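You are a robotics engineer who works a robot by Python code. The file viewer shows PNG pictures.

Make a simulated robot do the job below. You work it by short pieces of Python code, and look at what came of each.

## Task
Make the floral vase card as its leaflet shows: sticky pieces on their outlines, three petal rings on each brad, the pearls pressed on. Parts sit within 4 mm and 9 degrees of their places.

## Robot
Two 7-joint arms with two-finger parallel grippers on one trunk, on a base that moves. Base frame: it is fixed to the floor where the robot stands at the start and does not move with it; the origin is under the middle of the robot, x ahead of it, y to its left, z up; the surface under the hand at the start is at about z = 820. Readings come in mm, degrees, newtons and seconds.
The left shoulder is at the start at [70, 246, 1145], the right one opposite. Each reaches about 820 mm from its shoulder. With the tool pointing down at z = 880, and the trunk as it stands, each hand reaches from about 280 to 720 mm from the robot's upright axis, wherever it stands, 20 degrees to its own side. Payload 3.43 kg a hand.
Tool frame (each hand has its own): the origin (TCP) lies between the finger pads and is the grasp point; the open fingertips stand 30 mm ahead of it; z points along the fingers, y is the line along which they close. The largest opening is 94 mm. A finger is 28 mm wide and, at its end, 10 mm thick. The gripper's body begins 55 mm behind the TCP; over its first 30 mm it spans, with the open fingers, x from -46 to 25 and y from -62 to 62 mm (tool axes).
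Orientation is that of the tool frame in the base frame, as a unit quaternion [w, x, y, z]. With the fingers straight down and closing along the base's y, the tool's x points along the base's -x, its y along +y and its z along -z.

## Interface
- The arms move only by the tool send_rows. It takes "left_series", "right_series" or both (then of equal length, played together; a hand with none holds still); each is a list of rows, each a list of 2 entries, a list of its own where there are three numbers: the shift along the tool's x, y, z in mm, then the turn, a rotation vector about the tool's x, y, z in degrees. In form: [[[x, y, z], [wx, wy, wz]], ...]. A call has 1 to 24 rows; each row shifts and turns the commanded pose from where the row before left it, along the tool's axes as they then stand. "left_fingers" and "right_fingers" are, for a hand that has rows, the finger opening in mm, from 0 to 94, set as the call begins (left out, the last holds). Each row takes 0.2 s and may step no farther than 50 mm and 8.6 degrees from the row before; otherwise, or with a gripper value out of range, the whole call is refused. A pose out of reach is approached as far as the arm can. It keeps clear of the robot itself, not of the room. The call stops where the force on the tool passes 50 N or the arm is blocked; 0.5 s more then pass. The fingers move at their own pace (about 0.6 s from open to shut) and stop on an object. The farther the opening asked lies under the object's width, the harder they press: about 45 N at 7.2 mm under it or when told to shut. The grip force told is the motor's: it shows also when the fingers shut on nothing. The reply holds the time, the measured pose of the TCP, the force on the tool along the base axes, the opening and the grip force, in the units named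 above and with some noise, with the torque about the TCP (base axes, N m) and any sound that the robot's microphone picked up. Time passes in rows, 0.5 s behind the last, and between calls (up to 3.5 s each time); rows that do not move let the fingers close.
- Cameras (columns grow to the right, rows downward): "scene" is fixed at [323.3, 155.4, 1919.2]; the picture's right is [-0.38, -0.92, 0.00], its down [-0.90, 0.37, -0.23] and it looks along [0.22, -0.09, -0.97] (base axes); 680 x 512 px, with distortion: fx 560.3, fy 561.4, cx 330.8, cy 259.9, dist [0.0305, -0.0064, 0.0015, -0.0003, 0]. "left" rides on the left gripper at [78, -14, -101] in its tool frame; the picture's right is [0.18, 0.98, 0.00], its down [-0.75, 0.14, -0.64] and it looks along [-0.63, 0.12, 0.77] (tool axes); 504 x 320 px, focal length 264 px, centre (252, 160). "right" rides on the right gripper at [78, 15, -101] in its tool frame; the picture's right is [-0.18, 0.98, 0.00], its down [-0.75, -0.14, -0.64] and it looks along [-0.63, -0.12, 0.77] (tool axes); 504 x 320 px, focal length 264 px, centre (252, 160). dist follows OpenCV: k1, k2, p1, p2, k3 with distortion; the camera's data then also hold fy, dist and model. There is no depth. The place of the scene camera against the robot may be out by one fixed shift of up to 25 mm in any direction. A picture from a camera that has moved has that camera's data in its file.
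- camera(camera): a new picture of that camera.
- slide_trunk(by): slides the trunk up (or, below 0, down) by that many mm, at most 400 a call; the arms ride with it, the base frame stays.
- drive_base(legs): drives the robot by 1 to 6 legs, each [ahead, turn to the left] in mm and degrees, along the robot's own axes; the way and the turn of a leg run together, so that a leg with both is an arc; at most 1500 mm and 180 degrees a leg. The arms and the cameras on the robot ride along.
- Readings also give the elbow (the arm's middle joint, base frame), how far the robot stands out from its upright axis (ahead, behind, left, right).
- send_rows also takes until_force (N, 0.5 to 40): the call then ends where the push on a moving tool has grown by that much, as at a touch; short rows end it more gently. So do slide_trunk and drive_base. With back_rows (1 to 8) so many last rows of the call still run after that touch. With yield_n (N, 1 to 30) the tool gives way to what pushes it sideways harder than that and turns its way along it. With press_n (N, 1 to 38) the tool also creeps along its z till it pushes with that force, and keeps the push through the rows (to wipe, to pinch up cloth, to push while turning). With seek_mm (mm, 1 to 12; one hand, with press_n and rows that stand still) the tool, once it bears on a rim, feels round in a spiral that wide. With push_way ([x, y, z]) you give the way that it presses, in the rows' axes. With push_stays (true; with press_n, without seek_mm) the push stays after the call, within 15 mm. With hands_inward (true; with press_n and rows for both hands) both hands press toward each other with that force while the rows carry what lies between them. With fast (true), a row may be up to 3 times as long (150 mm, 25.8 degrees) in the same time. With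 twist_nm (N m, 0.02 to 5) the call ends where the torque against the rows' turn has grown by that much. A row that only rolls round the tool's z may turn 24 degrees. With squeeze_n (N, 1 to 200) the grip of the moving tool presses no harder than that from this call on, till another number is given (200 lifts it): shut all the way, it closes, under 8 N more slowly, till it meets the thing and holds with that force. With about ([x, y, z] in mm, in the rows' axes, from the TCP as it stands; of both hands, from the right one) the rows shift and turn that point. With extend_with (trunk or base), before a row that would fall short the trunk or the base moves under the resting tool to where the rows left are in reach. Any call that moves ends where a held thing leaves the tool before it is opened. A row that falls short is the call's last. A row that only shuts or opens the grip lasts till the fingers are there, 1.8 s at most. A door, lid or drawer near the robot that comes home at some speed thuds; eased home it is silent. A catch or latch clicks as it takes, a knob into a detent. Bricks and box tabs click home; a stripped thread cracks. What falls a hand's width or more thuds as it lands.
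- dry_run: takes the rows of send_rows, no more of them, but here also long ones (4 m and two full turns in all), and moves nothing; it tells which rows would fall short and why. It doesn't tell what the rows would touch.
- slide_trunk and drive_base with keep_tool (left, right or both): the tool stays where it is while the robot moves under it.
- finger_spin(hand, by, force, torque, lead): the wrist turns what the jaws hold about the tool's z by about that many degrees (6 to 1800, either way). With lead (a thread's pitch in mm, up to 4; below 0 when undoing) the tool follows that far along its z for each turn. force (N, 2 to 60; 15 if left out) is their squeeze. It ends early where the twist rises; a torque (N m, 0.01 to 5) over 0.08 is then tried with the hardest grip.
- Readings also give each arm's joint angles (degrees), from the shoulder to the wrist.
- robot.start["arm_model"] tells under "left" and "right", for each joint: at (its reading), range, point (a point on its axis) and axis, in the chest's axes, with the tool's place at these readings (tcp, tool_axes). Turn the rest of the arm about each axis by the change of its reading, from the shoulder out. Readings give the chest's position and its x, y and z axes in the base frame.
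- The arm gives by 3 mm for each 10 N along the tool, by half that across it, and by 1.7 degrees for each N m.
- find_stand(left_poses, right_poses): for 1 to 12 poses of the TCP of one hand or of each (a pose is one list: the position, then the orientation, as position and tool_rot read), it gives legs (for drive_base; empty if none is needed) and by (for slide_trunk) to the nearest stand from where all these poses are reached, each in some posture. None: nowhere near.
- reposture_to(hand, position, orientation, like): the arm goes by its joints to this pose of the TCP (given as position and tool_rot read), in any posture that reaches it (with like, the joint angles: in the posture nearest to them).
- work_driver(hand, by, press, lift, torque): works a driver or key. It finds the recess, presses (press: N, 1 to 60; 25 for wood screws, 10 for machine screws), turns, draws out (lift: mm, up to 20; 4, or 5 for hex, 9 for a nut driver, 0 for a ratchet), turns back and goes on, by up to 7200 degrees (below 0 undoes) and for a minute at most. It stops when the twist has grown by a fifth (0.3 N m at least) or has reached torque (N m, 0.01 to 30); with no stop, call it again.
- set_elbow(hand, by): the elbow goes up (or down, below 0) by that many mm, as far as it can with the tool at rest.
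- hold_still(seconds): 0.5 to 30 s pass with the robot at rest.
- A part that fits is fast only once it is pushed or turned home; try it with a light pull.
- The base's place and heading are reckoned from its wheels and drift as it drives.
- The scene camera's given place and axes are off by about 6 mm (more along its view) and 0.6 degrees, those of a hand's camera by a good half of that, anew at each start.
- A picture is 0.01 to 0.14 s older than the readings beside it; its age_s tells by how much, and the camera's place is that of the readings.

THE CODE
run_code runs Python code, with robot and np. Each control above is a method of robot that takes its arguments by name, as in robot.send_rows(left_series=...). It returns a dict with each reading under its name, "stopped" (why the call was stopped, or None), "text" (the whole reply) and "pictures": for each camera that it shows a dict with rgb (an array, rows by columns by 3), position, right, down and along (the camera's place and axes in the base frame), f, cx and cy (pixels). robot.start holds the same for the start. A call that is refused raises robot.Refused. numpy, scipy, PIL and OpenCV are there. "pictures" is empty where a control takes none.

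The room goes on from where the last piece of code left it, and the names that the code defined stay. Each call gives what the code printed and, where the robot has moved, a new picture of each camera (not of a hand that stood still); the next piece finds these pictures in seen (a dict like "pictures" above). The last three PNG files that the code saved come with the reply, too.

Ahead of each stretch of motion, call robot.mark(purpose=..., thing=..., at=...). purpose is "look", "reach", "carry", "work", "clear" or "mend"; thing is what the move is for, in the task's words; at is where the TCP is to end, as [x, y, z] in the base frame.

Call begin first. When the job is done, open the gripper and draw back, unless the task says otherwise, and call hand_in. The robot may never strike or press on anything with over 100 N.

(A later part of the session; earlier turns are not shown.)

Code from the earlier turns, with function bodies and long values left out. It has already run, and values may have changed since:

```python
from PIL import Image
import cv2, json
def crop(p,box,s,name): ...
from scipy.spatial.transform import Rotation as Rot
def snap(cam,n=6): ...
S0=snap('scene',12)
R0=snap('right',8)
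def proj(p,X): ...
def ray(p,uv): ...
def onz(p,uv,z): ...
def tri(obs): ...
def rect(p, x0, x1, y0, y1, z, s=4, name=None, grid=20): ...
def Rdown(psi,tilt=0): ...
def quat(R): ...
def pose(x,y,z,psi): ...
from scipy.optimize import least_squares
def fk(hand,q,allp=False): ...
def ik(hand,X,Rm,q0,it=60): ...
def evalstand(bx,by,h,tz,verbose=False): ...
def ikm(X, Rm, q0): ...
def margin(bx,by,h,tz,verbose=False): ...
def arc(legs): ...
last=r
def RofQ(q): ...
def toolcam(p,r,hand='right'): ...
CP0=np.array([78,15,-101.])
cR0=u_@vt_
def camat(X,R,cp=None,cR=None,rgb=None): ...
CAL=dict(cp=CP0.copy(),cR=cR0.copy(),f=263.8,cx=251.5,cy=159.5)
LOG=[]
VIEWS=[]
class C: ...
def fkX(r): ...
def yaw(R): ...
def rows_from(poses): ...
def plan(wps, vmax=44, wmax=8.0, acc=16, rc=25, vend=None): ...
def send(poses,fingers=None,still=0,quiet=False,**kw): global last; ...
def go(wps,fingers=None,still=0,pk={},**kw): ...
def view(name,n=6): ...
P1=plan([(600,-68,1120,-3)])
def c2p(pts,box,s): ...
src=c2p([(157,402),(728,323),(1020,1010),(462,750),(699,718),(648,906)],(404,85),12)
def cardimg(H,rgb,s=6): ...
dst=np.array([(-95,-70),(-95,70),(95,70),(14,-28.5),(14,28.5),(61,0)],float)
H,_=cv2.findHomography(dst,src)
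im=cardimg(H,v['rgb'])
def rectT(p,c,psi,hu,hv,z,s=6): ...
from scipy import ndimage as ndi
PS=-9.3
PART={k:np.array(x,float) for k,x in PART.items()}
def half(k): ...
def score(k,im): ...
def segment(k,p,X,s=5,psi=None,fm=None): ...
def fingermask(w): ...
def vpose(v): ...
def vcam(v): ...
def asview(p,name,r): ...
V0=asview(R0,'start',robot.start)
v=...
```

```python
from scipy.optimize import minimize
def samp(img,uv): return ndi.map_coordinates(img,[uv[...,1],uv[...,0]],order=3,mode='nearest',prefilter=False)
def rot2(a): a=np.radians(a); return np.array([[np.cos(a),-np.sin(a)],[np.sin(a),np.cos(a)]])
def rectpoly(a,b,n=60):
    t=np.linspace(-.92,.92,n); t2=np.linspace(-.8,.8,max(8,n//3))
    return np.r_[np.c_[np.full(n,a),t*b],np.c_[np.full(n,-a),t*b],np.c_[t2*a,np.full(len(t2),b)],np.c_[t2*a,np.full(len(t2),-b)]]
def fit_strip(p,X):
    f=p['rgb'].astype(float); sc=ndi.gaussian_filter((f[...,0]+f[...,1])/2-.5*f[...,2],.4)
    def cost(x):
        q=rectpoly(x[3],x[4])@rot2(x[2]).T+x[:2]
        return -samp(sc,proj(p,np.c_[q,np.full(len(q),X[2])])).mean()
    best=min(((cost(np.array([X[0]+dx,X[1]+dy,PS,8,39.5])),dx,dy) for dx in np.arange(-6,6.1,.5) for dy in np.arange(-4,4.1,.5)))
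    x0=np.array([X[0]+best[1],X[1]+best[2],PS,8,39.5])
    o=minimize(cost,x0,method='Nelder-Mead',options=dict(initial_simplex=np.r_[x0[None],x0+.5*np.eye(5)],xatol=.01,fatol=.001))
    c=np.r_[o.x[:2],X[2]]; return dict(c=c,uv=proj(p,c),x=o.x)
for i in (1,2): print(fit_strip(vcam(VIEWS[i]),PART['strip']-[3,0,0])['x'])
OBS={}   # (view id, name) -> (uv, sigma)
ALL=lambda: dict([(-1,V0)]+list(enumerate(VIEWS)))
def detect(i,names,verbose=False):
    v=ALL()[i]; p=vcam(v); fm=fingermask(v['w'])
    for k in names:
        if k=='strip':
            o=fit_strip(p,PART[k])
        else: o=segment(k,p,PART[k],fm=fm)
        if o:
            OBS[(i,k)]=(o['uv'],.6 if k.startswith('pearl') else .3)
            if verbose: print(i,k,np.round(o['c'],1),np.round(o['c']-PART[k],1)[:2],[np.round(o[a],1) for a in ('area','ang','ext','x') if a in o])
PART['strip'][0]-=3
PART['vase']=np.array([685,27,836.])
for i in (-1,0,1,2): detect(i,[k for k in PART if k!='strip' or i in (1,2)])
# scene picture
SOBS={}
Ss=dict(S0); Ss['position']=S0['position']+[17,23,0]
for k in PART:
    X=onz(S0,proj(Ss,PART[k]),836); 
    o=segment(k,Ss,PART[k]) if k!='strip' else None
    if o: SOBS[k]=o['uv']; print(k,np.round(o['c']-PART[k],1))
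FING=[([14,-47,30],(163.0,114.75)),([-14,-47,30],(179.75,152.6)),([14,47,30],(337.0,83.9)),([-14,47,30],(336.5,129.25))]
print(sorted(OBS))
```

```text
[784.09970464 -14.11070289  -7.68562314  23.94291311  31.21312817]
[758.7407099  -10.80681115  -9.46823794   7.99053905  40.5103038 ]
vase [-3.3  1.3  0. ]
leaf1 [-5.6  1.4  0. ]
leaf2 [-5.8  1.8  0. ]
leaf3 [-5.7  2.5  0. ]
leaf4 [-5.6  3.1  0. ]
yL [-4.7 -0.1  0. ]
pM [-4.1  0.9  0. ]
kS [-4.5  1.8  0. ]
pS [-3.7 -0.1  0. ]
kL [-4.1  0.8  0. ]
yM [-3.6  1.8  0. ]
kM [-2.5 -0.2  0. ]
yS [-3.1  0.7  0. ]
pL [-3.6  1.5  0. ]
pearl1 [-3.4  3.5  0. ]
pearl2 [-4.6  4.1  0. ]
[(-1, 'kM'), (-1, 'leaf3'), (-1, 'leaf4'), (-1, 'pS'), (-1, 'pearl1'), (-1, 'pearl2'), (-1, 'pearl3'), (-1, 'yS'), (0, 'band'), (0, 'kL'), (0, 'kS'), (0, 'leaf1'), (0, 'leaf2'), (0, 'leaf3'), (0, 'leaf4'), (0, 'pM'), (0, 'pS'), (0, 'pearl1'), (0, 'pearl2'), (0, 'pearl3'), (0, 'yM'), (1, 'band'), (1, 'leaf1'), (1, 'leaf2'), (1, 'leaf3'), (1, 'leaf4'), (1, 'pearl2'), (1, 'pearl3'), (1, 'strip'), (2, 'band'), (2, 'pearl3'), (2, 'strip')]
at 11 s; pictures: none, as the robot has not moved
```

```python
def fit_strip(p,X,rng=4):
    f=p['rgb'].astype(float); sc=ndi.gaussian_filter((f[...,0]+f[...,1])/2-.5*f[...,2],.4)
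    def cost(x):
        q=rectpoly(x[3],x[4])@rot2(x[2]).T+x[:2]; q2=rectpoly(x[3]-2.2,x[4]-2.2)@rot2(x[2]).T+x[:2]; q3=rectpoly(x[3]+2.2,x[4]+2.2)@rot2(x[2]).T+x[:2]
        S=lambda q: samp(sc,proj(p,np.c_[q,np.full(len(q),X[2])])).mean()
        return -S(q)+.5*S(q2)+.5*S(q3)+2*((x[3]-8)**2+.2*(x[4]-40)**2)
    best=min(((cost(np.array([X[0]+dx,X[1]+dy,PS,8,40])),dx,dy) for dx in np.arange(-rng,rng+.1,.5) for dy in np.arange(-3,3.1,1)))
    x0=np.array([X[0]+best[1],X[1]+best[2],PS,8,40])
    o=minimize(cost,x0,method='Nelder-Mead',options=dict(initial_simplex=np.r_[x0[None],x0+.3*np.eye(5)],xatol=.01,fatol=.001))
    c=np.r_[o.x[:2],X[2]]; return dict(c=c,uv=proj(p,c),x=o.x)
for i in (1,2): detect(i,['strip'],True)
GROUPS=[['leaf1','leaf2','leaf3','leaf4'],['pearl1','pearl2','pearl3'],['yL','kL','pL'],['yM','kM','pM'],['yS','kS','pS']]
FOBS=[(np.array(a,float),np.array(b),.6) for a,b in FING]
ZPRI={}
SCN=dict(x=np.r_[12,24,0,0,0,0.]); ODO=dict(x=np.zeros(3))
def ba(verbose=True,fixf=True):
    A=ALL(); ids=sorted({i for i,k in OBS}); names=sorted({k for i,k in OBS}|set(SOBS))
    ii={i:n for n,i in enumerate(ids)}; ki={k:n for n,k in enumerate(names)}
    pri={i:vprior(A[i]) for i in ids}
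    x0=np.r_[CAL['cp']-CP0,Rot.from_matrix(cR0.T@CAL['cR']).as_rotvec(degrees=True),CAL['f']-263.8,CAL['cx']-251.5,CAL['cy']-159.5,SCN['x'],ODO['x'],np.concatenate([A[i].get('d',np.zeros(6)) for i in ids]),np.concatenate([PART[k] for k in names])]
    o0=18; o1=o0+6*len(ids)
    byv={i:([ki[k] for (j,k) in OBS if j==i],np.array([OBS[j,k][0] for (j,k) in OBS if j==i]),np.array([OBS[j,k][1] for (j,k) in OBS if j==i])) for i in ids}
    def vp(x,i):
        d=x[o0+6*ii[i]:o0+6*ii[i]+6]; X=pri[i][0]+d[:3]; R=Rot.from_rotvec(d[3:],degrees=True)*pri[i][1]
        if i==-1:
            Rz=Rot.from_euler('z',x[17],degrees=True); X=Rz.apply(X)+[x[15],x[16],0]; R=Rz*R
        return X,R,d
    def scam(x):
        s=dict(S0); Rs=Rot.from_rotvec(x[12:15],degrees=True); s['position']=S0['position']+x[9:12]
        for a in ('right','down','along'): s[a]=Rs.apply(S0[a])
        return s
    def res(x,parts=False):
        cp=CP0+x[:3]; cR=cR0@Rot.from_rotvec(x[3:6],degrees=True).as_matrix(); K=dict(f=263.8+x[6],cx=251.5+x[7],cy=159.5+x[8])
        Lm=x[o1:].reshape(-1,3); out=[x[:3]/2.5,x[3:6]/.35,[x[6]/.3,x[7]/.3,x[8]/.3],x[9:12]/20,x[12:15]/.6,x[15:17]/4,[x[17]/.5]]; pr={}
        for i in ids:
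            X,R,d=vp(x,i); M=R.as_matrix()@cR
            c=dict(position=X+R.apply(cp),right=M[:,0],down=M[:,1],along=M[:,2],**K)
            j,uv,sg=byv[i]; e=proj(c,Lm[j])-uv; pr[i]=e; out+=[(e/sg[:,None]).ravel(),d[:3]/pri[i][2],d[3:]/pri[i][3]]
        s=scam(x); e=proj(s,Lm[[ki[k] for k in SOBS]])-np.array(list(SOBS.values())); pr['s']=e; out.append(e.ravel()/.25)
        c=dict(position=cp,right=cR[:,0],down=cR[:,1],along=cR[:,2],**K)
        e=proj(c,np.array([a for a,b,s_ in FOBS]))-np.array([b for a,b,s_ in FOBS]); pr['f']=e; out.append((e/np.array([s_ for a,b,s_ in FOBS])[:,None]).ravel())
        for g in GROUPS:
            z=np.array([Lm[ki[k],2] for k in g if k in ki])
            if len(z): out.append((z-z.mean())/.1)
        out.append((Lm[:,2]-832)/15)
        for k,(z,sg) in ZPRI.items():
            if k in ki: out.append([(Lm[ki[k],2]-z)/sg])
        return pr if parts else np.concatenate(out)
    o=least_squares(res,x0,loss='soft_l1',f_scale=2.,max_nfev=25); x=o.x
    sd=np.sqrt(np.diag(np.linalg.inv(o.jac.T@o.jac)))
    CAL.update(cp=CP0+x[:3],cR=cR0@Rot.from_rotvec(x[3:6],degrees=True).as_matrix(),f=263.8+x[6],cx=251.5+x[7],cy=159.5+x[8])
    SCN['x']=x[9:15]; ODO['x']=x[15:18]; SCN['cam']=scam(x)
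    for i in ids: A[i]['X'],A[i]['R'],A[i]['d']=vp(x,i)
    for k in names: PART[k]=x[o1+3*ki[k]:o1+3*ki[k]+3].copy()
    pr=res(x,True)
    print('cal',np.round(x[:9],2),'sd',np.round(sd[:6],2),'scene',np.round(x[9:15],2),'odo',np.round(x[15:18],2))
    print('rms',{i:round(float(np.sqrt((e**2).mean())),2) for i,e in pr.items()}); 
    if verbose:
        print('fing',np.round(pr['f'],1).tolist())
        for i in ids: print(i,A[i]['name'],np.round(A[i]['d'],2))
        for k in names: print(k,np.round(PART[k],1),np.round(sd[o1+3*ki[k]:o1+3*ki[k]+3],1))
    return pr
def vprior(v):
    X=(v['Xc']+v['Xm'])/2; R=Rot.concatenate([v['Rc'],v['Rm']]).mean()
    if v.get('known'):
        X=(v['Xc']+v['Xm']+v['Xcmd'])/3; R=Rot.concatenate([v['Rc'],v['Rm'],v['Rcmd']]).mean()
    return X,R,.5,.09
pr=ba()
```

```text
1 strip [760.5 -10.9 836. ] [ 0.5 -1.9] [array([760.5, -10.9,  -9.4,   8.2,  39.8])]
2 strip [758.7 -10.7 836. ] [-1.3 -1.7] [array([758.7, -10.7,  -9.5,   8. ,  40.3])]
cal [-0.83 -0.65  3.25  0.25  0.06  0.08  0.02  0.01  0.05] sd [0.52 0.55 0.58 0.19 0.19 0.17] scene [11.97 18.5   2.21  0.15 -0.23  0.15] odo [-2.39  0.94  0.04]
rms {-1: 0.05, 0: 0.05, 1: 0.05, 2: 0.04, 's': 0.02, 'f': 0.51}
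fing [[-0.4, -0.8], [0.9, 0.6], [0.1, -0.0], [-0.4, 0.2]]
-1 start [-0.04  0.01  0.1   0.01 -0.01  0.  ]
0 after drive [-0.14 -0.11 -0.15 -0.03  0.05 -0.01]
1 way1 [ 0.1   0.09 -0.02  0.02 -0.01  0.  ]
2 way2 [ 0.06 -0.01 -0.    0.   -0.01  0.  ]
band [ 741.3 -109.8  835.2] [1.  1.3 2.2]
kL [534.  -11.6 836.4] [1.1 1.2 2.9]
kM [482.4  66.4 836.3] [1.1 1.5 2.3]
kS [586.  -89.6 836.4] [1.1 1.2 2.2]
leaf1 [672.4 -37.2 835. ] [1.1 1.1 2.2]
leaf2 [665.4 -78.7 835. ] [1.1 1.1 2.2]
leaf3 [ 658.5 -120.2  835. ] [1.1 1.2 2.2]
leaf4 [ 651.5 -161.8  835. ] [1.1 1.3 2.2]
pL [459.5 -68.1 836.4] [1.2 1.5 2.9]
pM [597.3 -22.3 836.3] [1.1 1.2 2.3]
pS [545.3  55.6 836.4] [1.1 1.3 2.2]
pearl1 [ 511.7 -135.4  834.1] [1.1 1.3 1.9]
pearl2 [ 595.  -150.7  834.1] [1.  1.3 1.9]
pearl3 [ 712.5 -156.4  834.1] [1.1 1.5 1.9]
strip [758.4 -10.9 834.3] [1.3 0.9 3.5]
vase [683.6  26.6 832. ] [ 5.   2.4 15. ]
yL [608.6  44.8 836.4] [1.4 1.3 2.9]
yM [523.7 -78.7 836.3] [1.  1.2 2.3]
yS [ 4.709e+02 -8.000e-01  8.364e+02] [1.  1.3 2.2]
at 11 s; pictures: none, as the robot has not moved
```

```python
robot.mark(purpose='reach',thing='greeting strip',at=[758.4,-10.9,863])
go([(758.4,-10.9,885,-9.4)]); v=view('over strip'); i=len(VIEWS)-1
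detect(i,['strip','band'],True)
pr=ba(False); print(PART['strip'],PART['band'])
crop(v['rgb'],(0,0,504,220),3,'a.png')
crop(v['rgb'],(150,80,370,170),7,'b.png')
crop(v['rgb'],(0,90,140,200),8,'c.png')
```

```text
t 12.8 n=5 stop=None cmd [758.4 -10.9 885. ] meas [757.5  -9.5 885.3] dR [ 0.1  -0.12  0.11] F [-0.4, -0.5, -0.9] T [-0.02, 0.01, -0.04] w 94.0 grip 0.1 q [87.3, 6.5, 50.4, 40.1, -38.2, -74.3, 60.3]
   right joints allow a turn about the tool's z of [120.0, -240.0]
view 3 over strip Xc [757.6  -9.8 885.5] dR [ 0.2  -0.32  0.04]
3 strip [758.8 -10.7 834.3] [0.5 0.2] [array([758.8, -10.7,  -9.4,   8. ,  40.5])]
cal [-0.68 -0.69  3.35  0.19  0.08  0.09  0.03  0.    0.05] sd [0.44 0.48 0.55 0.14 0.16 0.17] scene [12.   18.31  2.33  0.16 -0.24  0.16] odo [-2.28  1.06  0.04]
rms {-1: 0.04, 0: 0.05, 1: 0.05, 2: 0.04, 3: 0.02, 's': 0.02, 'f': 0.5}
[758.30282773 -10.86848474 835.38454417] [ 741.45982912 -109.58811907  835.72992521]
at 13 s; pictures: scene, right, a.png, b.png, c.png
```

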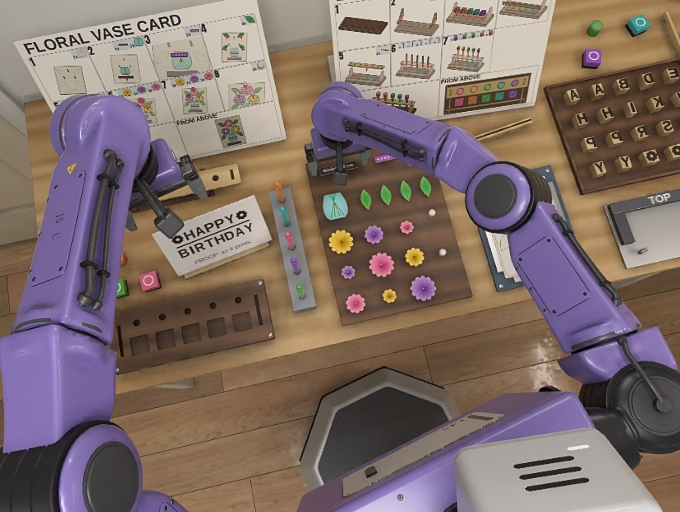

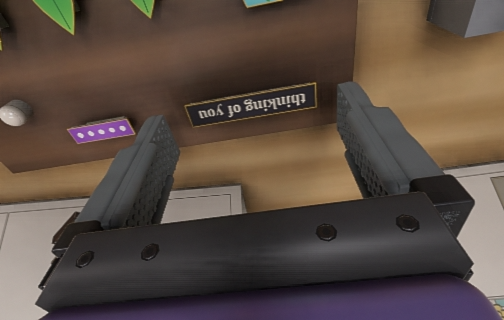

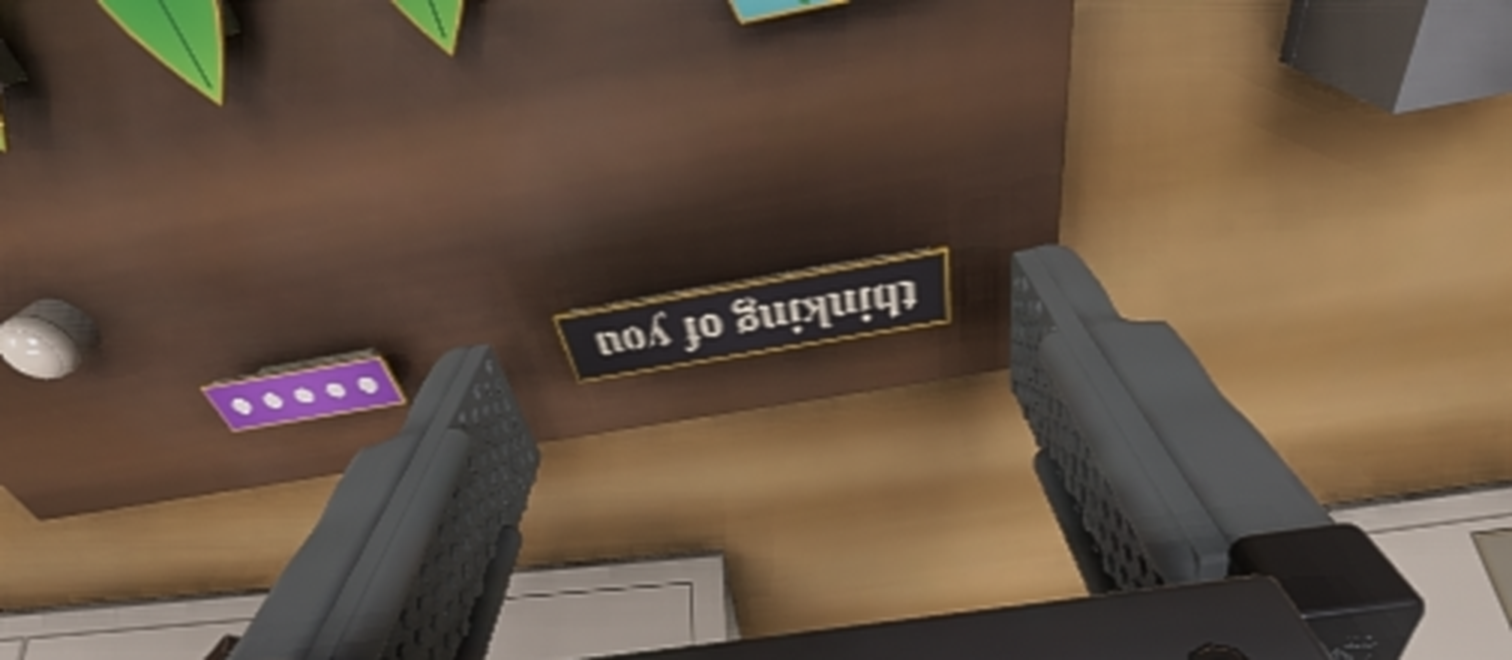

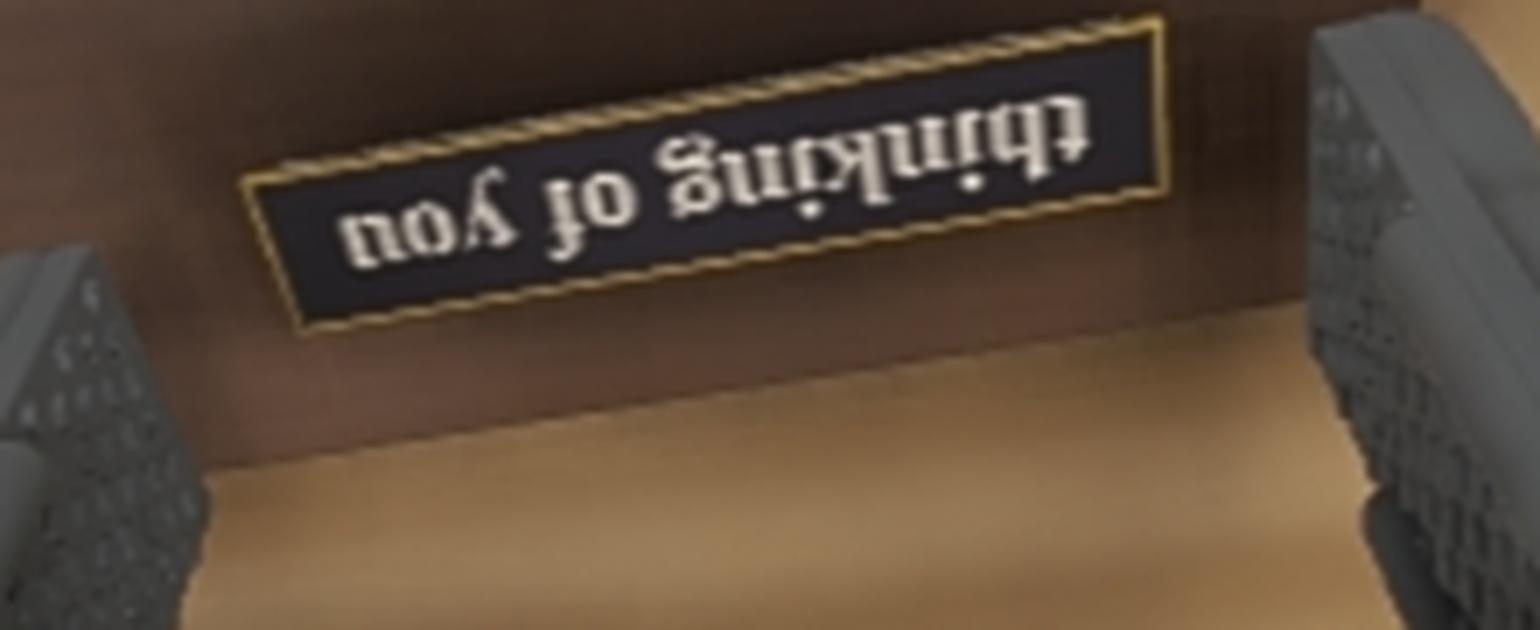

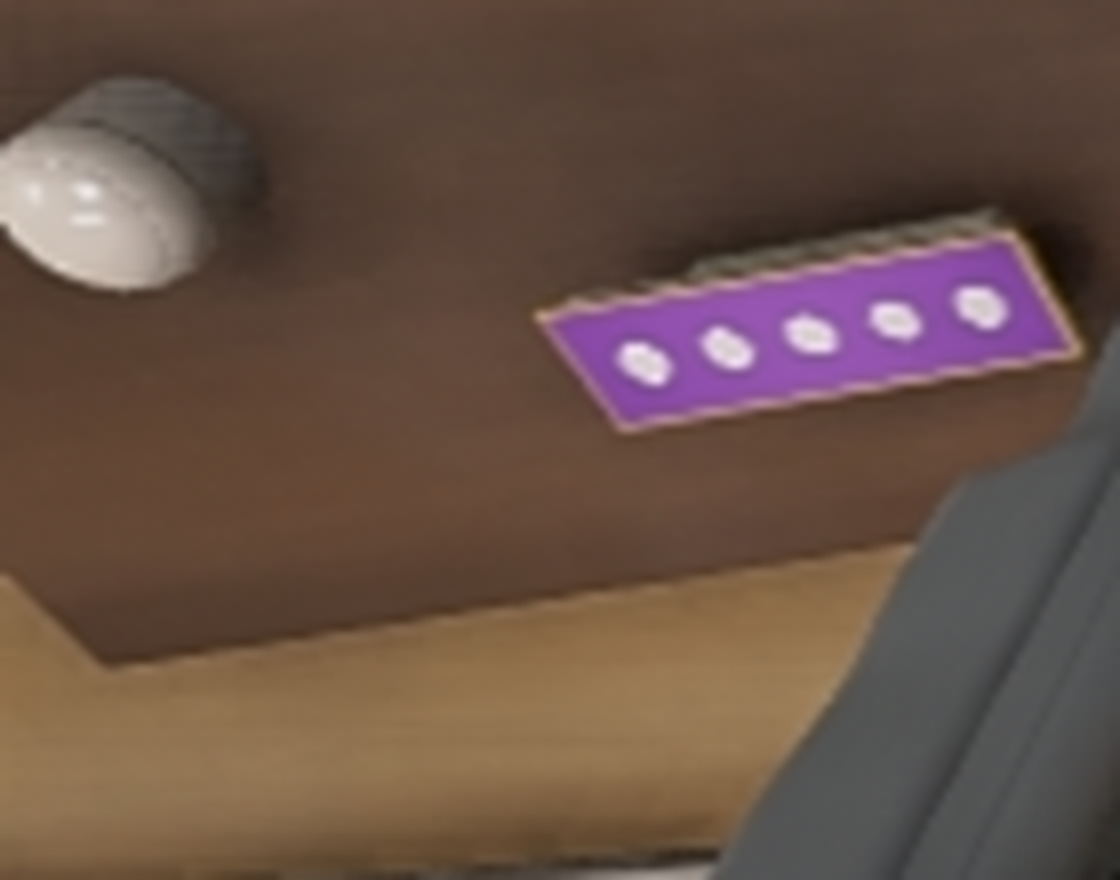

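```python
print(tri([(vcam(VIEWS[i]),np.array(u)/3-.5) for i,u in ((3,(41,519)),(2,(252,337)),(1,(577,393)))]))
go([(758.5,-11.2,862.8,-9.4)],pk=dict(acc=7)); v=view('at strip'); i=len(VIEWS)-1
detect(i,['strip'],True); pr=ba(False); print(PART['strip'],VIEWS[i]['X'])
crop(v['rgb'],(130,70,380,180),6,'a.png')
```

```text
(array([ 753.24932118, -212.16446815,  825.07499825]), [array([ 0. , -0.8]), array([-0.3, -0.1]), array([0.1, 0.7])])
t 13.9 n=4 stop=None cmd [758.5 -11.2 862.8] meas [760.1  -9.2 863.5] dR [ 0.1  -0.12  0.11] F [0.1, 0.6, 0.0] T [-0.02, 0.03, 0.0] w 94.0 grip 0.1 q [83.3, 4.1, 50.3, 34.0, -37.7, -73.8, 57.6]
   right joints allow a turn about the tool's z of [120.0, -230.0]
view 4 at strip Xc [758.9  -8.7 861.6] dR [ 0.22 -0.15 -0.03]
4 strip [758.2  -8.8 835.4] [-0.1  2. ] [array([758.2,  -8.8,  -9.4,   7.9,  39.9])]
cal [-0.75 -0.83  3.26  0.24  0.12  0.12  0.03 -0.01  0.05] sd [0.42 0.45 0.54 0.14 0.15 0.17] scene [12.09 18.5   2.66  0.18 -0.23  0.15] odo [-2.44  0.92  0.04]
rms {-1: 0.04, 0: 0.05, 1: 0.05, 2: 0.05, 3: 0.07, 4: 0.08, 's': 0.02, 'f': 0.5}
[758.60614674 -10.5521846  834.39119717] [759.21616512 -10.29082471 862.77800992]
at 14 s; pictures: scene, right, a.png
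```

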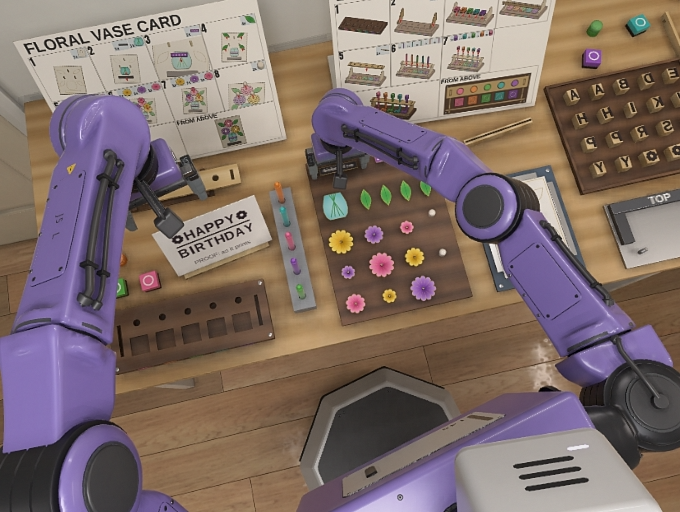

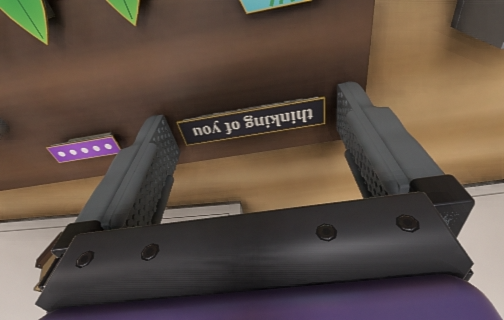

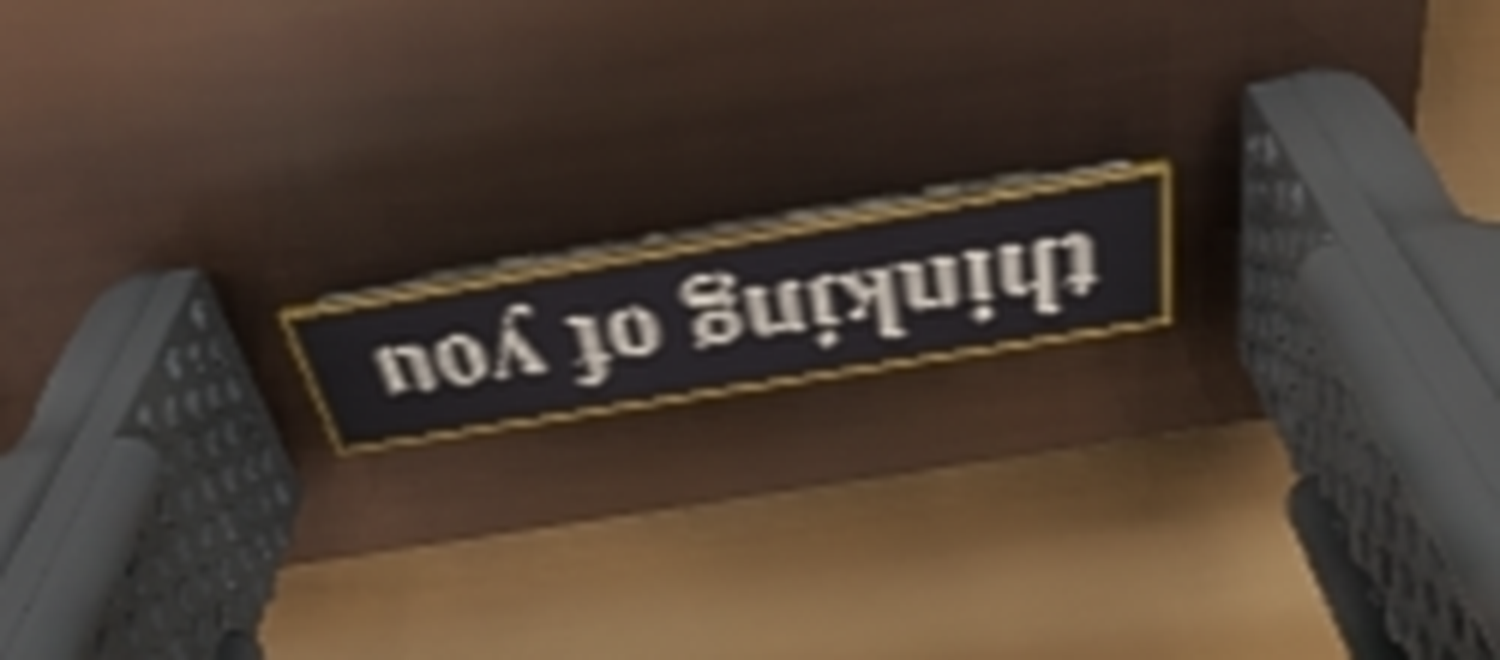

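```python
def fit_strip2(p,X,x0):
    f=p['rgb'].astype(float); sc=ndi.spline_filter(ndi.gaussian_filter((f[...,0]+f[...,1])/2-f[...,2]*.6,.4))
    def cost(x):
        q=rectpoly(x[3],x[4],120)@rot2(x[2]).T+x[:2]
        return -samp(sc,proj(p,np.c_[q,np.full(len(q),X[2])])).mean()
    o=minimize(cost,x0,method='Nelder-Mead',options=dict(initial_simplex=np.r_[x0[None],x0+.3*np.eye(5)],xatol=.005,fatol=.0005))
    return o.x
for i in (1,2,3,4):
    p=vcam(VIEWS[i]); x=fit_strip2(p,PART['strip'],fit_strip(p,PART['strip'])['x']); print(i,np.round(x,2),np.round(p['position'][2]-PART['strip'][2],1),np.round(VIEWS[i]['d'],2))
    for s,nm in ((1,'stripL'),(-1,'stripR')):
        X=np.r_[x[:2]+rot2(x[2])@[0,s*x[4]],PART['strip'][2]]; PART[nm]=X; OBS[(i,nm)]=(proj(p,X),.25)
    del OBS[(i,'strip')]
GROUPS.append(['stripL','stripR'])
pr=ba(False); print(PART['stripL'],PART['stripR'],np.linalg.norm(PART['stripL']-PART['stripR']),VIEWS[4]['X'])
```

```text
1 [758.84 -10.69  -9.56   8.39  40.09] 382.7 [ 0.13  0.12 -0.01  0.02 -0.02  0.01]
2 [758.55 -10.62  -9.58   7.89  40.07] 259.0 [ 0.18  0.12  0.03  0.01 -0.02  0.  ]
3 [758.66 -10.62  -9.46   7.97  40.36] 148.3 [-0.2   0.43 -0.17  0.01  0.01  0.  ]
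4 [758.64 -10.49  -9.42   7.95  40.31] 126.0 [ 0.06 -0.59  0.15 -0.01 -0.    0.  ]
cal [-0.77 -1.02  3.24  0.26  0.18  0.14  0.02 -0.01  0.05] sd [0.41 0.38 0.54 0.13 0.13 0.16] scene [12.37 18.42  2.7   0.19 -0.21  0.17] odo [-2.31  0.88  0.05]
rms {-1: 0.04, 0: 0.04, 1: 0.05, 2: 0.06, 3: 0.05, 4: 0.04, 's': 0.02, 'f': 0.5}
[764.58805626  29.06743671 835.63588505] [751.41824518 -49.72184119 835.63921505] 79.88237757611634 [759.2563636  -10.36137133 862.85268096]
at 14 s; pictures: none, as the robot has not moved
```

```python
send([],fingers=0,still=1,squeeze_n=14); v=view('strip held')
crop(v['rgb'],(130,70,380,180),6,'a.png')
```

```text
t 15.4 n=1 stop=None cmd [758.5 -11.2 862.8] meas [758.3  -9.4 862.6] dR [ 0.1  -0.12 -0.  ] F [0.4, 1.0, 0.0] T [-0.03, 0.01, 0.01] w 79.2 grip 11.4 q [83.4, 4.1, 50.1, 34.3, -37.7, -73.6, 57.8]
   left_mean force [0.04, -0.05, 0.07]
   right_mean force [0.08, -0.01, 0.2]
   right joints allow a turn about the tool's z of [120.0, -230.0]
view 5 strip held Xc [757.7  -9.6 863.7] dR [ 0.21 -0.28 -0.04]
at 15 s; pictures: scene, right, a.png
```

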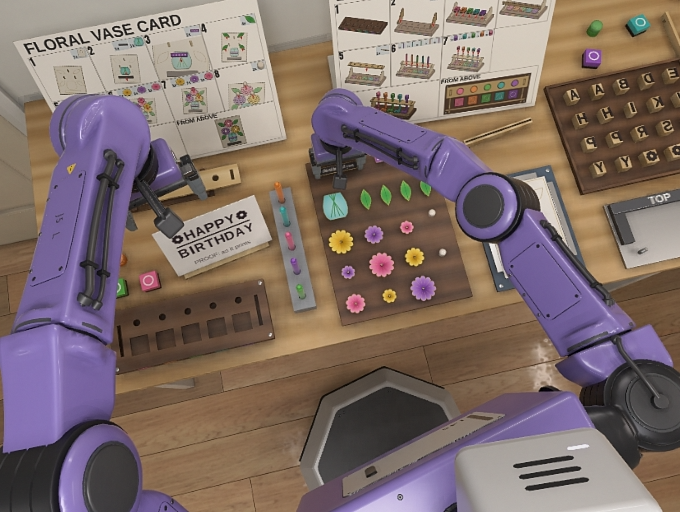

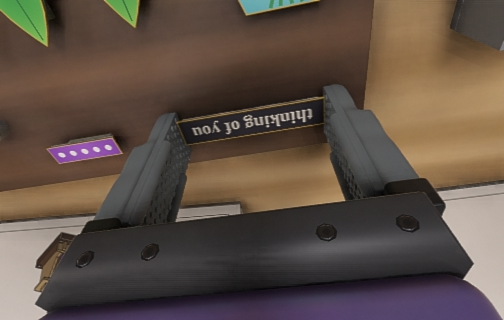

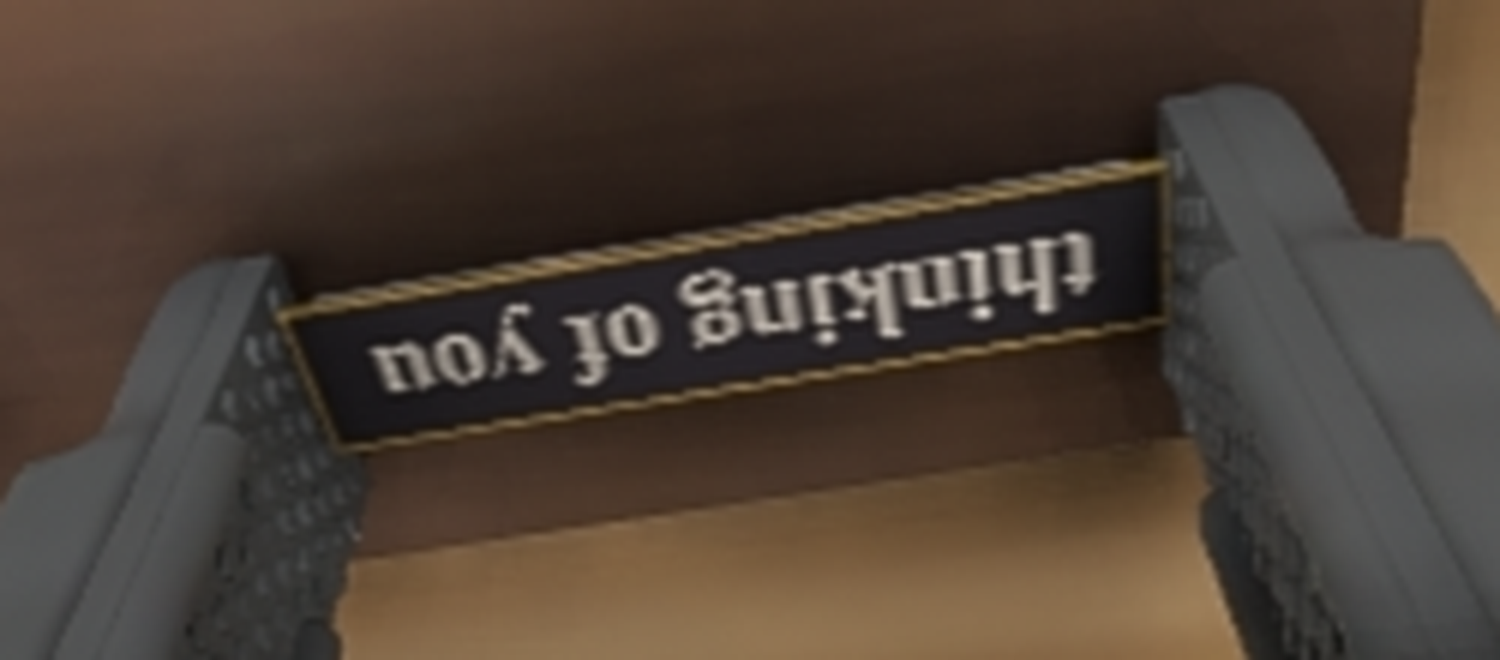

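```python
p=vcam(V0); im,P,ok=rectT(R0,(502,-318),-9.3,100,80,828)
Xs=onz(p,proj(R0,P[1066,473]),829); print(Xs)
path=[(758.5,-11.2,905,-9.4),(Xs[0]+60,Xs[1]+55,950,-9.4),(Xs[0],Xs[1],945,-9.4)]
PP=plan(path); print(len(PP),robot.dry_run(right_series=rows_from(PP+[(np.r_[Xs[:2],858],Rdown(-9.4))]))['text'])
robot.mark(purpose='carry',thing='greeting strip',at=[Xs[0],Xs[1],860])
send(PP); v=view('strip over card')
crop(v['rgb'],(80,0,420,220),4.5,'a.png')
```

```text
[ 421.55713794 -300.60655329  829.        ]
14 every row is in reach
t 18.9 n=14 stop=None cmd [ 421.6 -300.6  945. ] meas [ 421.  -300.8  945.4] dR [ 0.1  -0.24  0.11] F [0.0, 0.0, -0.7] T [0.03, 0.0, 0.01] w 79.2 grip 10.7 q [130.7, 126.8, 38.1, 135.0, -79.5, -115.8, 68.9]
   right joints allow a turn about the tool's z of [100.0, -250.0]
view 6 strip over card Xc [ 422.1 -301.6  944.4] dR [ 0.15 -0.2   0.05]
at 19 s; pictures: scene, right, a.png
```

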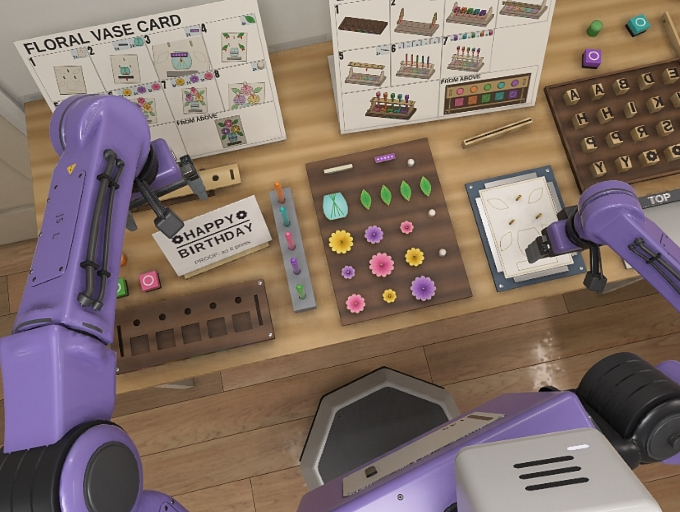

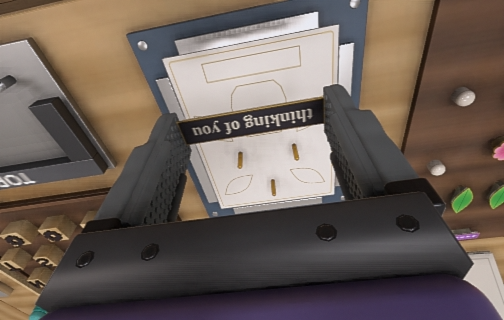

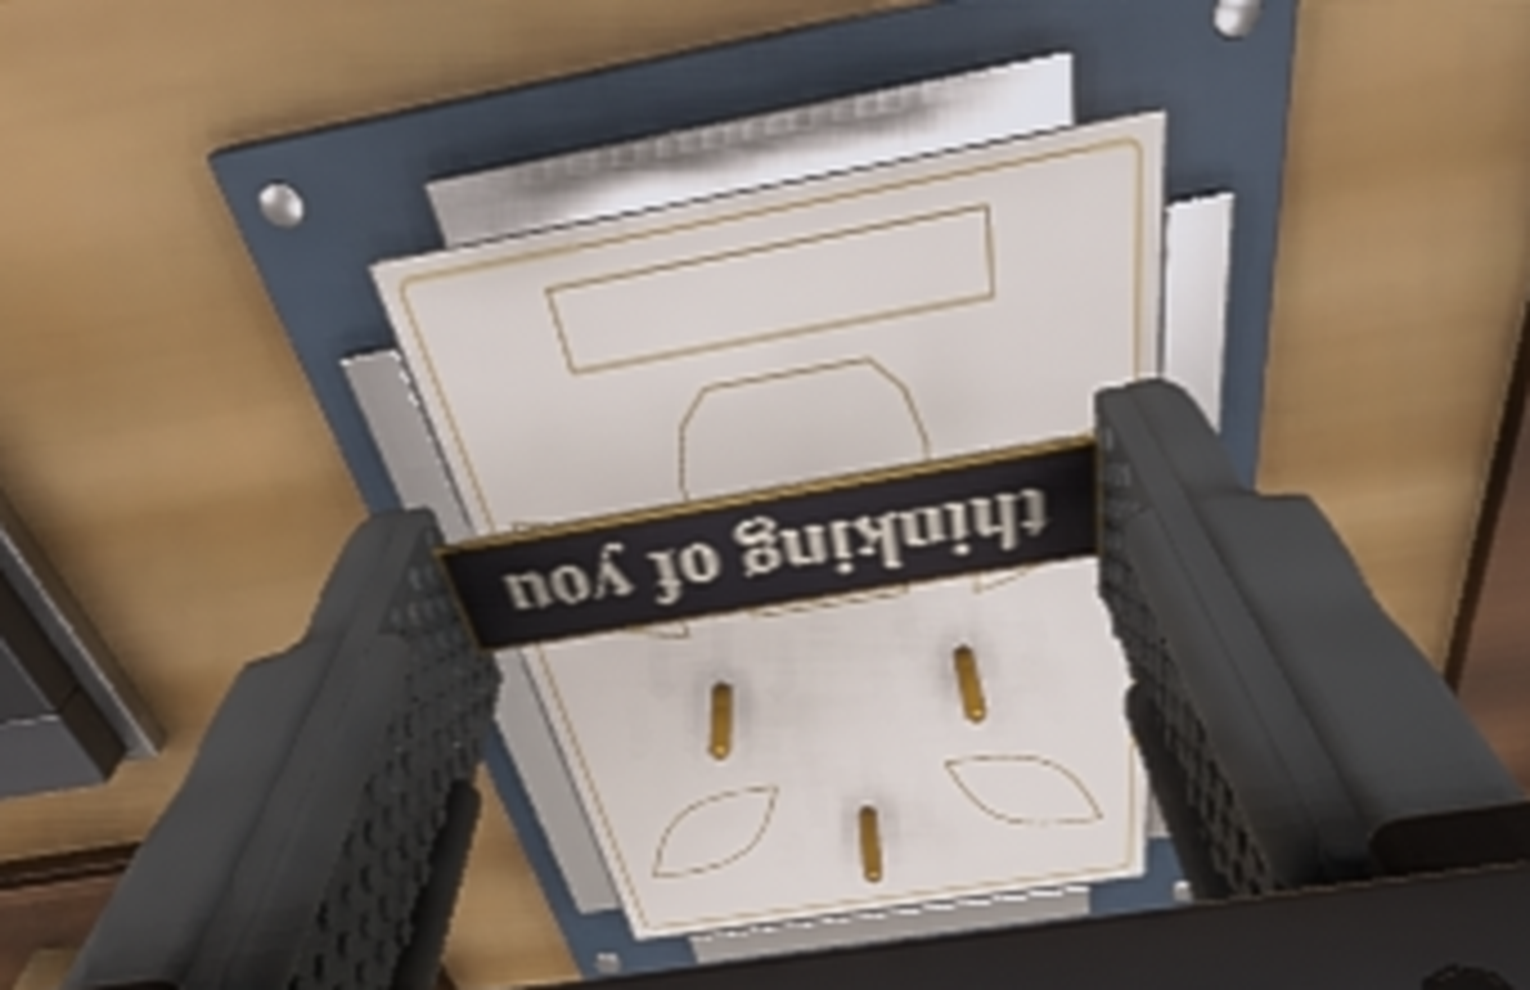

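```python
# vase contour from the tray
p=vcam(VIEWS[1]); PART['vase']=np.array([682.5,26,835.5])
o=segment('vase',p,PART['vase']); print(o['c'],o['ext'],o['area'])
OBS[(1,'vase')]=(o['uv'],.3)
cs,_=cv2.findContours(o['m'].astype(np.uint8),cv2.RETR_EXTERNAL,cv2.CHAIN_APPROX_NONE); c=cs[0][:,0,:].astype(float)
ij=np.array(np.where(o['m'])).mean(1)
VASE=np.c_[-(c[:,1]-ij[0])/5,-(c[:,0]-ij[1])/5][::6]; VASE=VASE*(1-.5/np.linalg.norm(VASE,axis=1))[:,None]
print(VASE.min(0),VASE.max(0))
t=np.linspace(-.97,.97,60); LEAF=np.r_[np.c_[23*t,11*(1-t*t)],np.c_[23*t,-11*(1-t*t)]]
CZ=829.
CARD=dict(o_strip=(-77.5,0,0,rectpoly(8,40)),o_vase=(-35,0,0,VASE),o_UL=(58,40,56,LEAF),o_UR=(58,-40,-56,LEAF),o_LL=(-22,47,140,LEAF),o_LR=(-22,-47,-140,LEAF))
cc=Xs[:2]+rot2(-9.4)@[77.5,0]
for k,(u,w,a,m) in CARD.items(): PART[k]=np.r_[cc+rot2(-9.4)@[u,w],CZ]
GROUPS.append(list(CARD)+['c1','c2','c3','c4'])
def linescore(rgb):
    b=rgb[...,2].astype(np.float32); cl=cv2.morphologyEx(b,cv2.MORPH_CLOSE,np.ones((5,5),np.uint8))
    return ndi.spline_filter(ndi.gaussian_filter(np.clip(cl-b,0,60)/np.maximum(cl,60)*100,.5))
def fit_outline(p,k,sc,occ=None,rng=3,minvis=.6):
    u,w,a,m=CARD[k]; X=PART[k]; h,wd=sc.shape
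    def uvs(x,mm): q=(mm*x[3])@rot2(x[2]).T+x[:2]; return proj(p,np.c_[q,np.full(len(q),X[2])])
    x0=np.array([X[0],X[1],-9.4+a,1.]); uv=uvs(x0,m)
    ok=(uv[:,0]>3)&(uv[:,0]<wd-4)&(uv[:,1]>3)&(uv[:,1]<h-4)
    if occ is not None:
        ui=np.clip(np.round(uv).astype(int),0,[wd-1,h-1]); ok&=~occ[ui[:,1],ui[:,0]]
    if ok.mean()<minvis: return None
    mm=m[ok]; cost=lambda x:-samp(sc,uvs(x,mm)).mean()
    best=min(((cost(x0+[dx,dy,0,0]),dx,dy) for dx in np.arange(-rng,rng+.1,.5) for dy in np.arange(-rng,rng+.1,.5))); x0=x0+[best[1],best[2],0,0]
    o=minimize(cost,x0,method='Nelder-Mead',options=dict(initial_simplex=np.r_[x0[None],x0+np.diag([.3,.3,1,.01])],xatol=.005,fatol=.001))
    c=np.r_[o.x[:2],X[2]]; return dict(c=c,uv=proj(p,c),x=o.x,s=-o.fun,vis=ok.mean())
def heldmask(w,hx,hy):
    m=fingermask(w).astype(np.uint8); tc=camat([0,0,0],Rot.identity())
    pts_=np.array([[x,y,z] for x in (-hx-2,hx+2) for y in (-hy,hy) for z in (26,32)])
    cv2.fillConvexPoly(m,cv2.convexHull(np.round(proj(tc,pts_)).astype(np.int32)),1); return m>0
def detect_card(i,names=None,occ=None,verbose=True,**kw):
    v=ALL()[i]; p=vcam(v); sc=linescore(v['rgb']); occ=fingermask(v['w']) if occ is None else occ
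    for k in names or CARD:
        o=fit_outline(p,k,sc,occ,**kw)
        if o and o['s']>4:
            OBS[(i,k)]=(o['uv'],.3/o['vis']**2)
            if verbose: print(i,k,np.round(o['x'],2),np.round(o['c']-PART[k],1)[:2],round(o['s'],1),round(o['vis'],2))
for i in (-1,0,1): detect_card(i)
detect_card(6,occ=heldmask(79,8,40),minvis=.8)
sc=linescore(S0['rgb'])
for k in CARD:
    o=fit_outline(SCN['cam'],k,sc); SOBS[k]=o['uv']; print('s',k,np.round(o['x'],2),round(o['s'],1))
o=segment('vase',SCN['cam'],PART['vase']); SOBS['vase']=o['uv']
GROUPS.append(['vase','stripL','leaf1'])
pr=ba()
```

```text
[682.68714858  27.78590809 835.5       ] (np.float64(54.4), np.float64(50.4)) 2425.96
[-26.35904176 -24.60816984] [27.16925104 24.82256492]
-1 o_strip [ 421.64 -300.33   -8.92    0.99] [0.1 0.3] 12.8 1.0
-1 o_vase [ 463.37 -307.25   -9.35    1.01] [-0.1  0.3] 11.9 1.0
-1 o_UL [ 560.39 -283.19   46.75    0.92] [-1.4  0.1] 8.8 1.0
-1 o_UR [ 547.03 -361.33  -64.66    0.94] [-1.7  0.9] 10.4 1.0
-1 o_LL [ 483.28 -263.13  130.67    0.94] [-0.7  0.2] 10.1 1.0
-1 o_LR [ 467.92 -355.05 -149.83    0.94] [-0.7  1. ] 10.9 1.0
0 o_vase [ 465.04 -307.14   -9.65    1.  ] [1.6 0.4] 12.2 0.64
0 o_UL [ 562.02 -282.88   46.43    0.93] [0.3 0.4] 9.8 1.0
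0 o_UR [ 548.48 -361.52  -64.97    0.93] [-0.2  0.7] 10.6 1.0
0 o_LL [ 484.51 -263.07  130.81    0.94] [0.5 0.2] 11.4 1.0
0 o_LR [ 469.15 -355.13 -149.77    0.95] [0.5 0.9] 10.2 1.0
1 o_UL [ 562.41 -282.34   46.01    0.94] [0.6 0.9] 12.6 1.0
1 o_UR [ 549.23 -360.85  -65.05    0.94] [0.5 1.4] 14.3 1.0
6 o_strip [ 420.81 -300.69   -9.49    0.98] [-0.7 -0.1] 23.2 1.0
6 o_UL [ 558.14 -283.86   45.65    0.93] [-3.6 -0.6] 14.6 1.0
6 o_UR [ 545.23 -361.45  -64.25    0.93] [-3.5  0.7] 14.6 1.0
s o_strip [ 422.07 -300.18   -9.66    1.  ] 11.4
s o_vase [ 464.23 -307.43   -8.92    1.02] 11.1
s o_UL [ 562.22 -283.06   45.72    0.95] 9.3
s o_UR [ 548.71 -362.59  -64.89    0.94] 10.6
s o_LL [ 484.43 -263.11  130.42    0.95] 12.0
s o_LR [ 468.5  -356.13 -149.16    0.95] 11.2
cal [-0.74 -1.05  3.24  0.25  0.18  0.24 -0.05 -0.    0.05] sd [0.39 0.36 0.54 0.12 0.11 0.1 ] scene [ 8.78 11.81  3.    0.54 -0.39  0.19] odo [-3.07  0.61  0.07]
rms {-1: 0.07, 0: 0.07, 1: 0.05, 2: 0.07, 3: 0.05, 4: 0.04, 6: 0.06, 's': 0.04, 'f': 0.52}
fing [[-0.3, -0.5], [0.9, 0.9], [-0.0, -0.2], [-0.4, 0.0]]
-1 start [-0.04  0.01  0.17  0.   -0.01  0.01]
0 after drive [-0.26 -0.17 -0.12 -0.04  0.07 -0.03]
1 way1 [ 0.05  0.08 -0.19  0.03 -0.01  0.01]
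2 way2 [ 0.07  0.1   0.08  0.01 -0.01  0.01]
3 over strip [-0.12  0.47 -0.36  0.02  0.   -0.  ]
4 at strip [ 0.12 -0.59  0.14 -0.   -0.   -0.01]
6 strip over card [ 0.16  0.04  0.22  0.   -0.03  0.  ]
band [ 741.2 -109.   835.3] [0.7 0.7 1.3]
kL [533.8 -10.7 837.4] [0.8 0.6 2.3]
kM [482.1  67.2 837.2] [0.8 0.8 1.4]
kS [585.7 -88.6 837.2] [0.7 0.6 1.3]
leaf1 [672.4 -36.3 835.2] [0.7 0.5 0.9]
leaf2 [665.3 -77.9 835.2] [0.6 0.6 1. ]
leaf3 [ 658.3 -119.3  835.2] [0.6 0.6 1. ]
leaf4 [ 651.3 -160.8  835.2] [0.7 0.6 1. ]
o_LL [ 484.6 -263.7  825.3] [0.7 0.7 1. ]
o_LR [ 468.9 -356.5  825.3] [0.8 0.8 1. ]
o_UL [ 562.4 -284.   825.3] [0.7 0.6 1. ]
o_UR [ 548.9 -363.1  825.3] [0.8 0.7 1. ]
o_strip [ 422.3 -300.9  825.3] [0.6 0.6 1. ]
o_vase [ 464.4 -308.1  825.3] [0.8 0.7 1. ]
pL [459.3 -67.1 837.4] [0.8 0.9 2.3]
pM [597.  -21.4 837.2] [0.8 0.6 1.4]
pS [545.2  56.5 837.2] [0.7 0.7 1.3]
pearl1 [ 511.5 -134.4  834. ] [0.7 0.7 1.2]
pearl2 [ 594.9 -149.8  834. ] [0.7 0.7 1.2]
pearl3 [ 712.5 -155.6  834. ] [0.7 0.8 1.2]
stripL [764.9  29.2 835.2] [0.6 0.4 0.9]
stripR [751.5 -49.8 835.2] [0.6 0.5 0.9]
vase [682.8  27.9 835.2] [0.7 0.6 1. ]
yL [608.4  45.6 837.4] [1.  0.8 2.3]
yM [523.4 -77.6 837.2] [0.7 0.6 1.4]
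yS [470.6  -0.  837.2] [0.7 0.7 1.3]
at 19 s; pictures: none, as the robot has not moved
```

```python
def toolview(v): return camat([0,0,0],Rdown(0),rgb=v['rgb'])   # hand at origin, fingers down, yaw 0: tips at z=-30
for i in (5,6):
    x=fit_strip2(toolview(VIEWS[i]),[0,0,-27.5],np.array([-1,0,0,8,40.])); print(np.round(x,2))
off=x[:2]; PSI=-9.55
tgt=PART['o_strip'][:2]-rot2(PSI)@off
go([(tgt[0],tgt[1],863,PSI)]); v=view('strip low'); i=len(VIEWS)-1
detect_card(i,occ=heldmask(79,8,40),minvis=.55,rng=2); pr=ba(False)
print(VIEWS[i]['X'],PART['o_strip'])
crop(v['rgb'],(130,50,380,200),6,'a.png')
```

```text
[-1.27 -0.3  -0.12  7.9  40.1 ]
[-0.94 -0.32 -0.08  8.26 40.12]
t 20.4 n=5 stop=None cmd [ 423.2 -300.8  863. ] meas [ 423.9 -300.4  862.6] dR [-0.01 -0.11  0.37] F [0.1, -0.2, -0.3] T [0.03, -0.01, 0.01] w 79.2 grip 11.6 q [136.5, 130.4, 22.0, 126.3, -97.0, -103.8, 59.9]
   right joints allow a turn about the tool's z of [110.0, -230.0]
view 7 strip low Xc [ 423.8 -300.   861.8] dR [ 0.02 -0.14  0.15]
7 o_vase [ 465.48 -307.26   -9.89    1.02] [1.  0.8] 24.5 0.78
7 o_LR [ 470.06 -355.82 -149.98    0.95] [1.2 0.7] 21.1 0.71
cal [-0.69 -1.11  3.25  0.24  0.2   0.24 -0.02 -0.02  0.06] sd [0.39 0.35 0.53 0.11 0.11 0.09] scene [ 8.83 11.37  2.46  0.55 -0.39  0.21] odo [-2.81  0.67  0.07]
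rms {-1: 0.07, 0: 0.06, 1: 0.04, 2: 0.06, 3: 0.05, 4: 0.04, 6: 0.07, 7: 0.11, 's': 0.05, 'f': 0.52}
[ 423.38674071 -300.59172415  862.32348505] [ 422.44547715 -300.65479428  825.6592359 ]
at 20 s; pictures: scene, right, a.png
```

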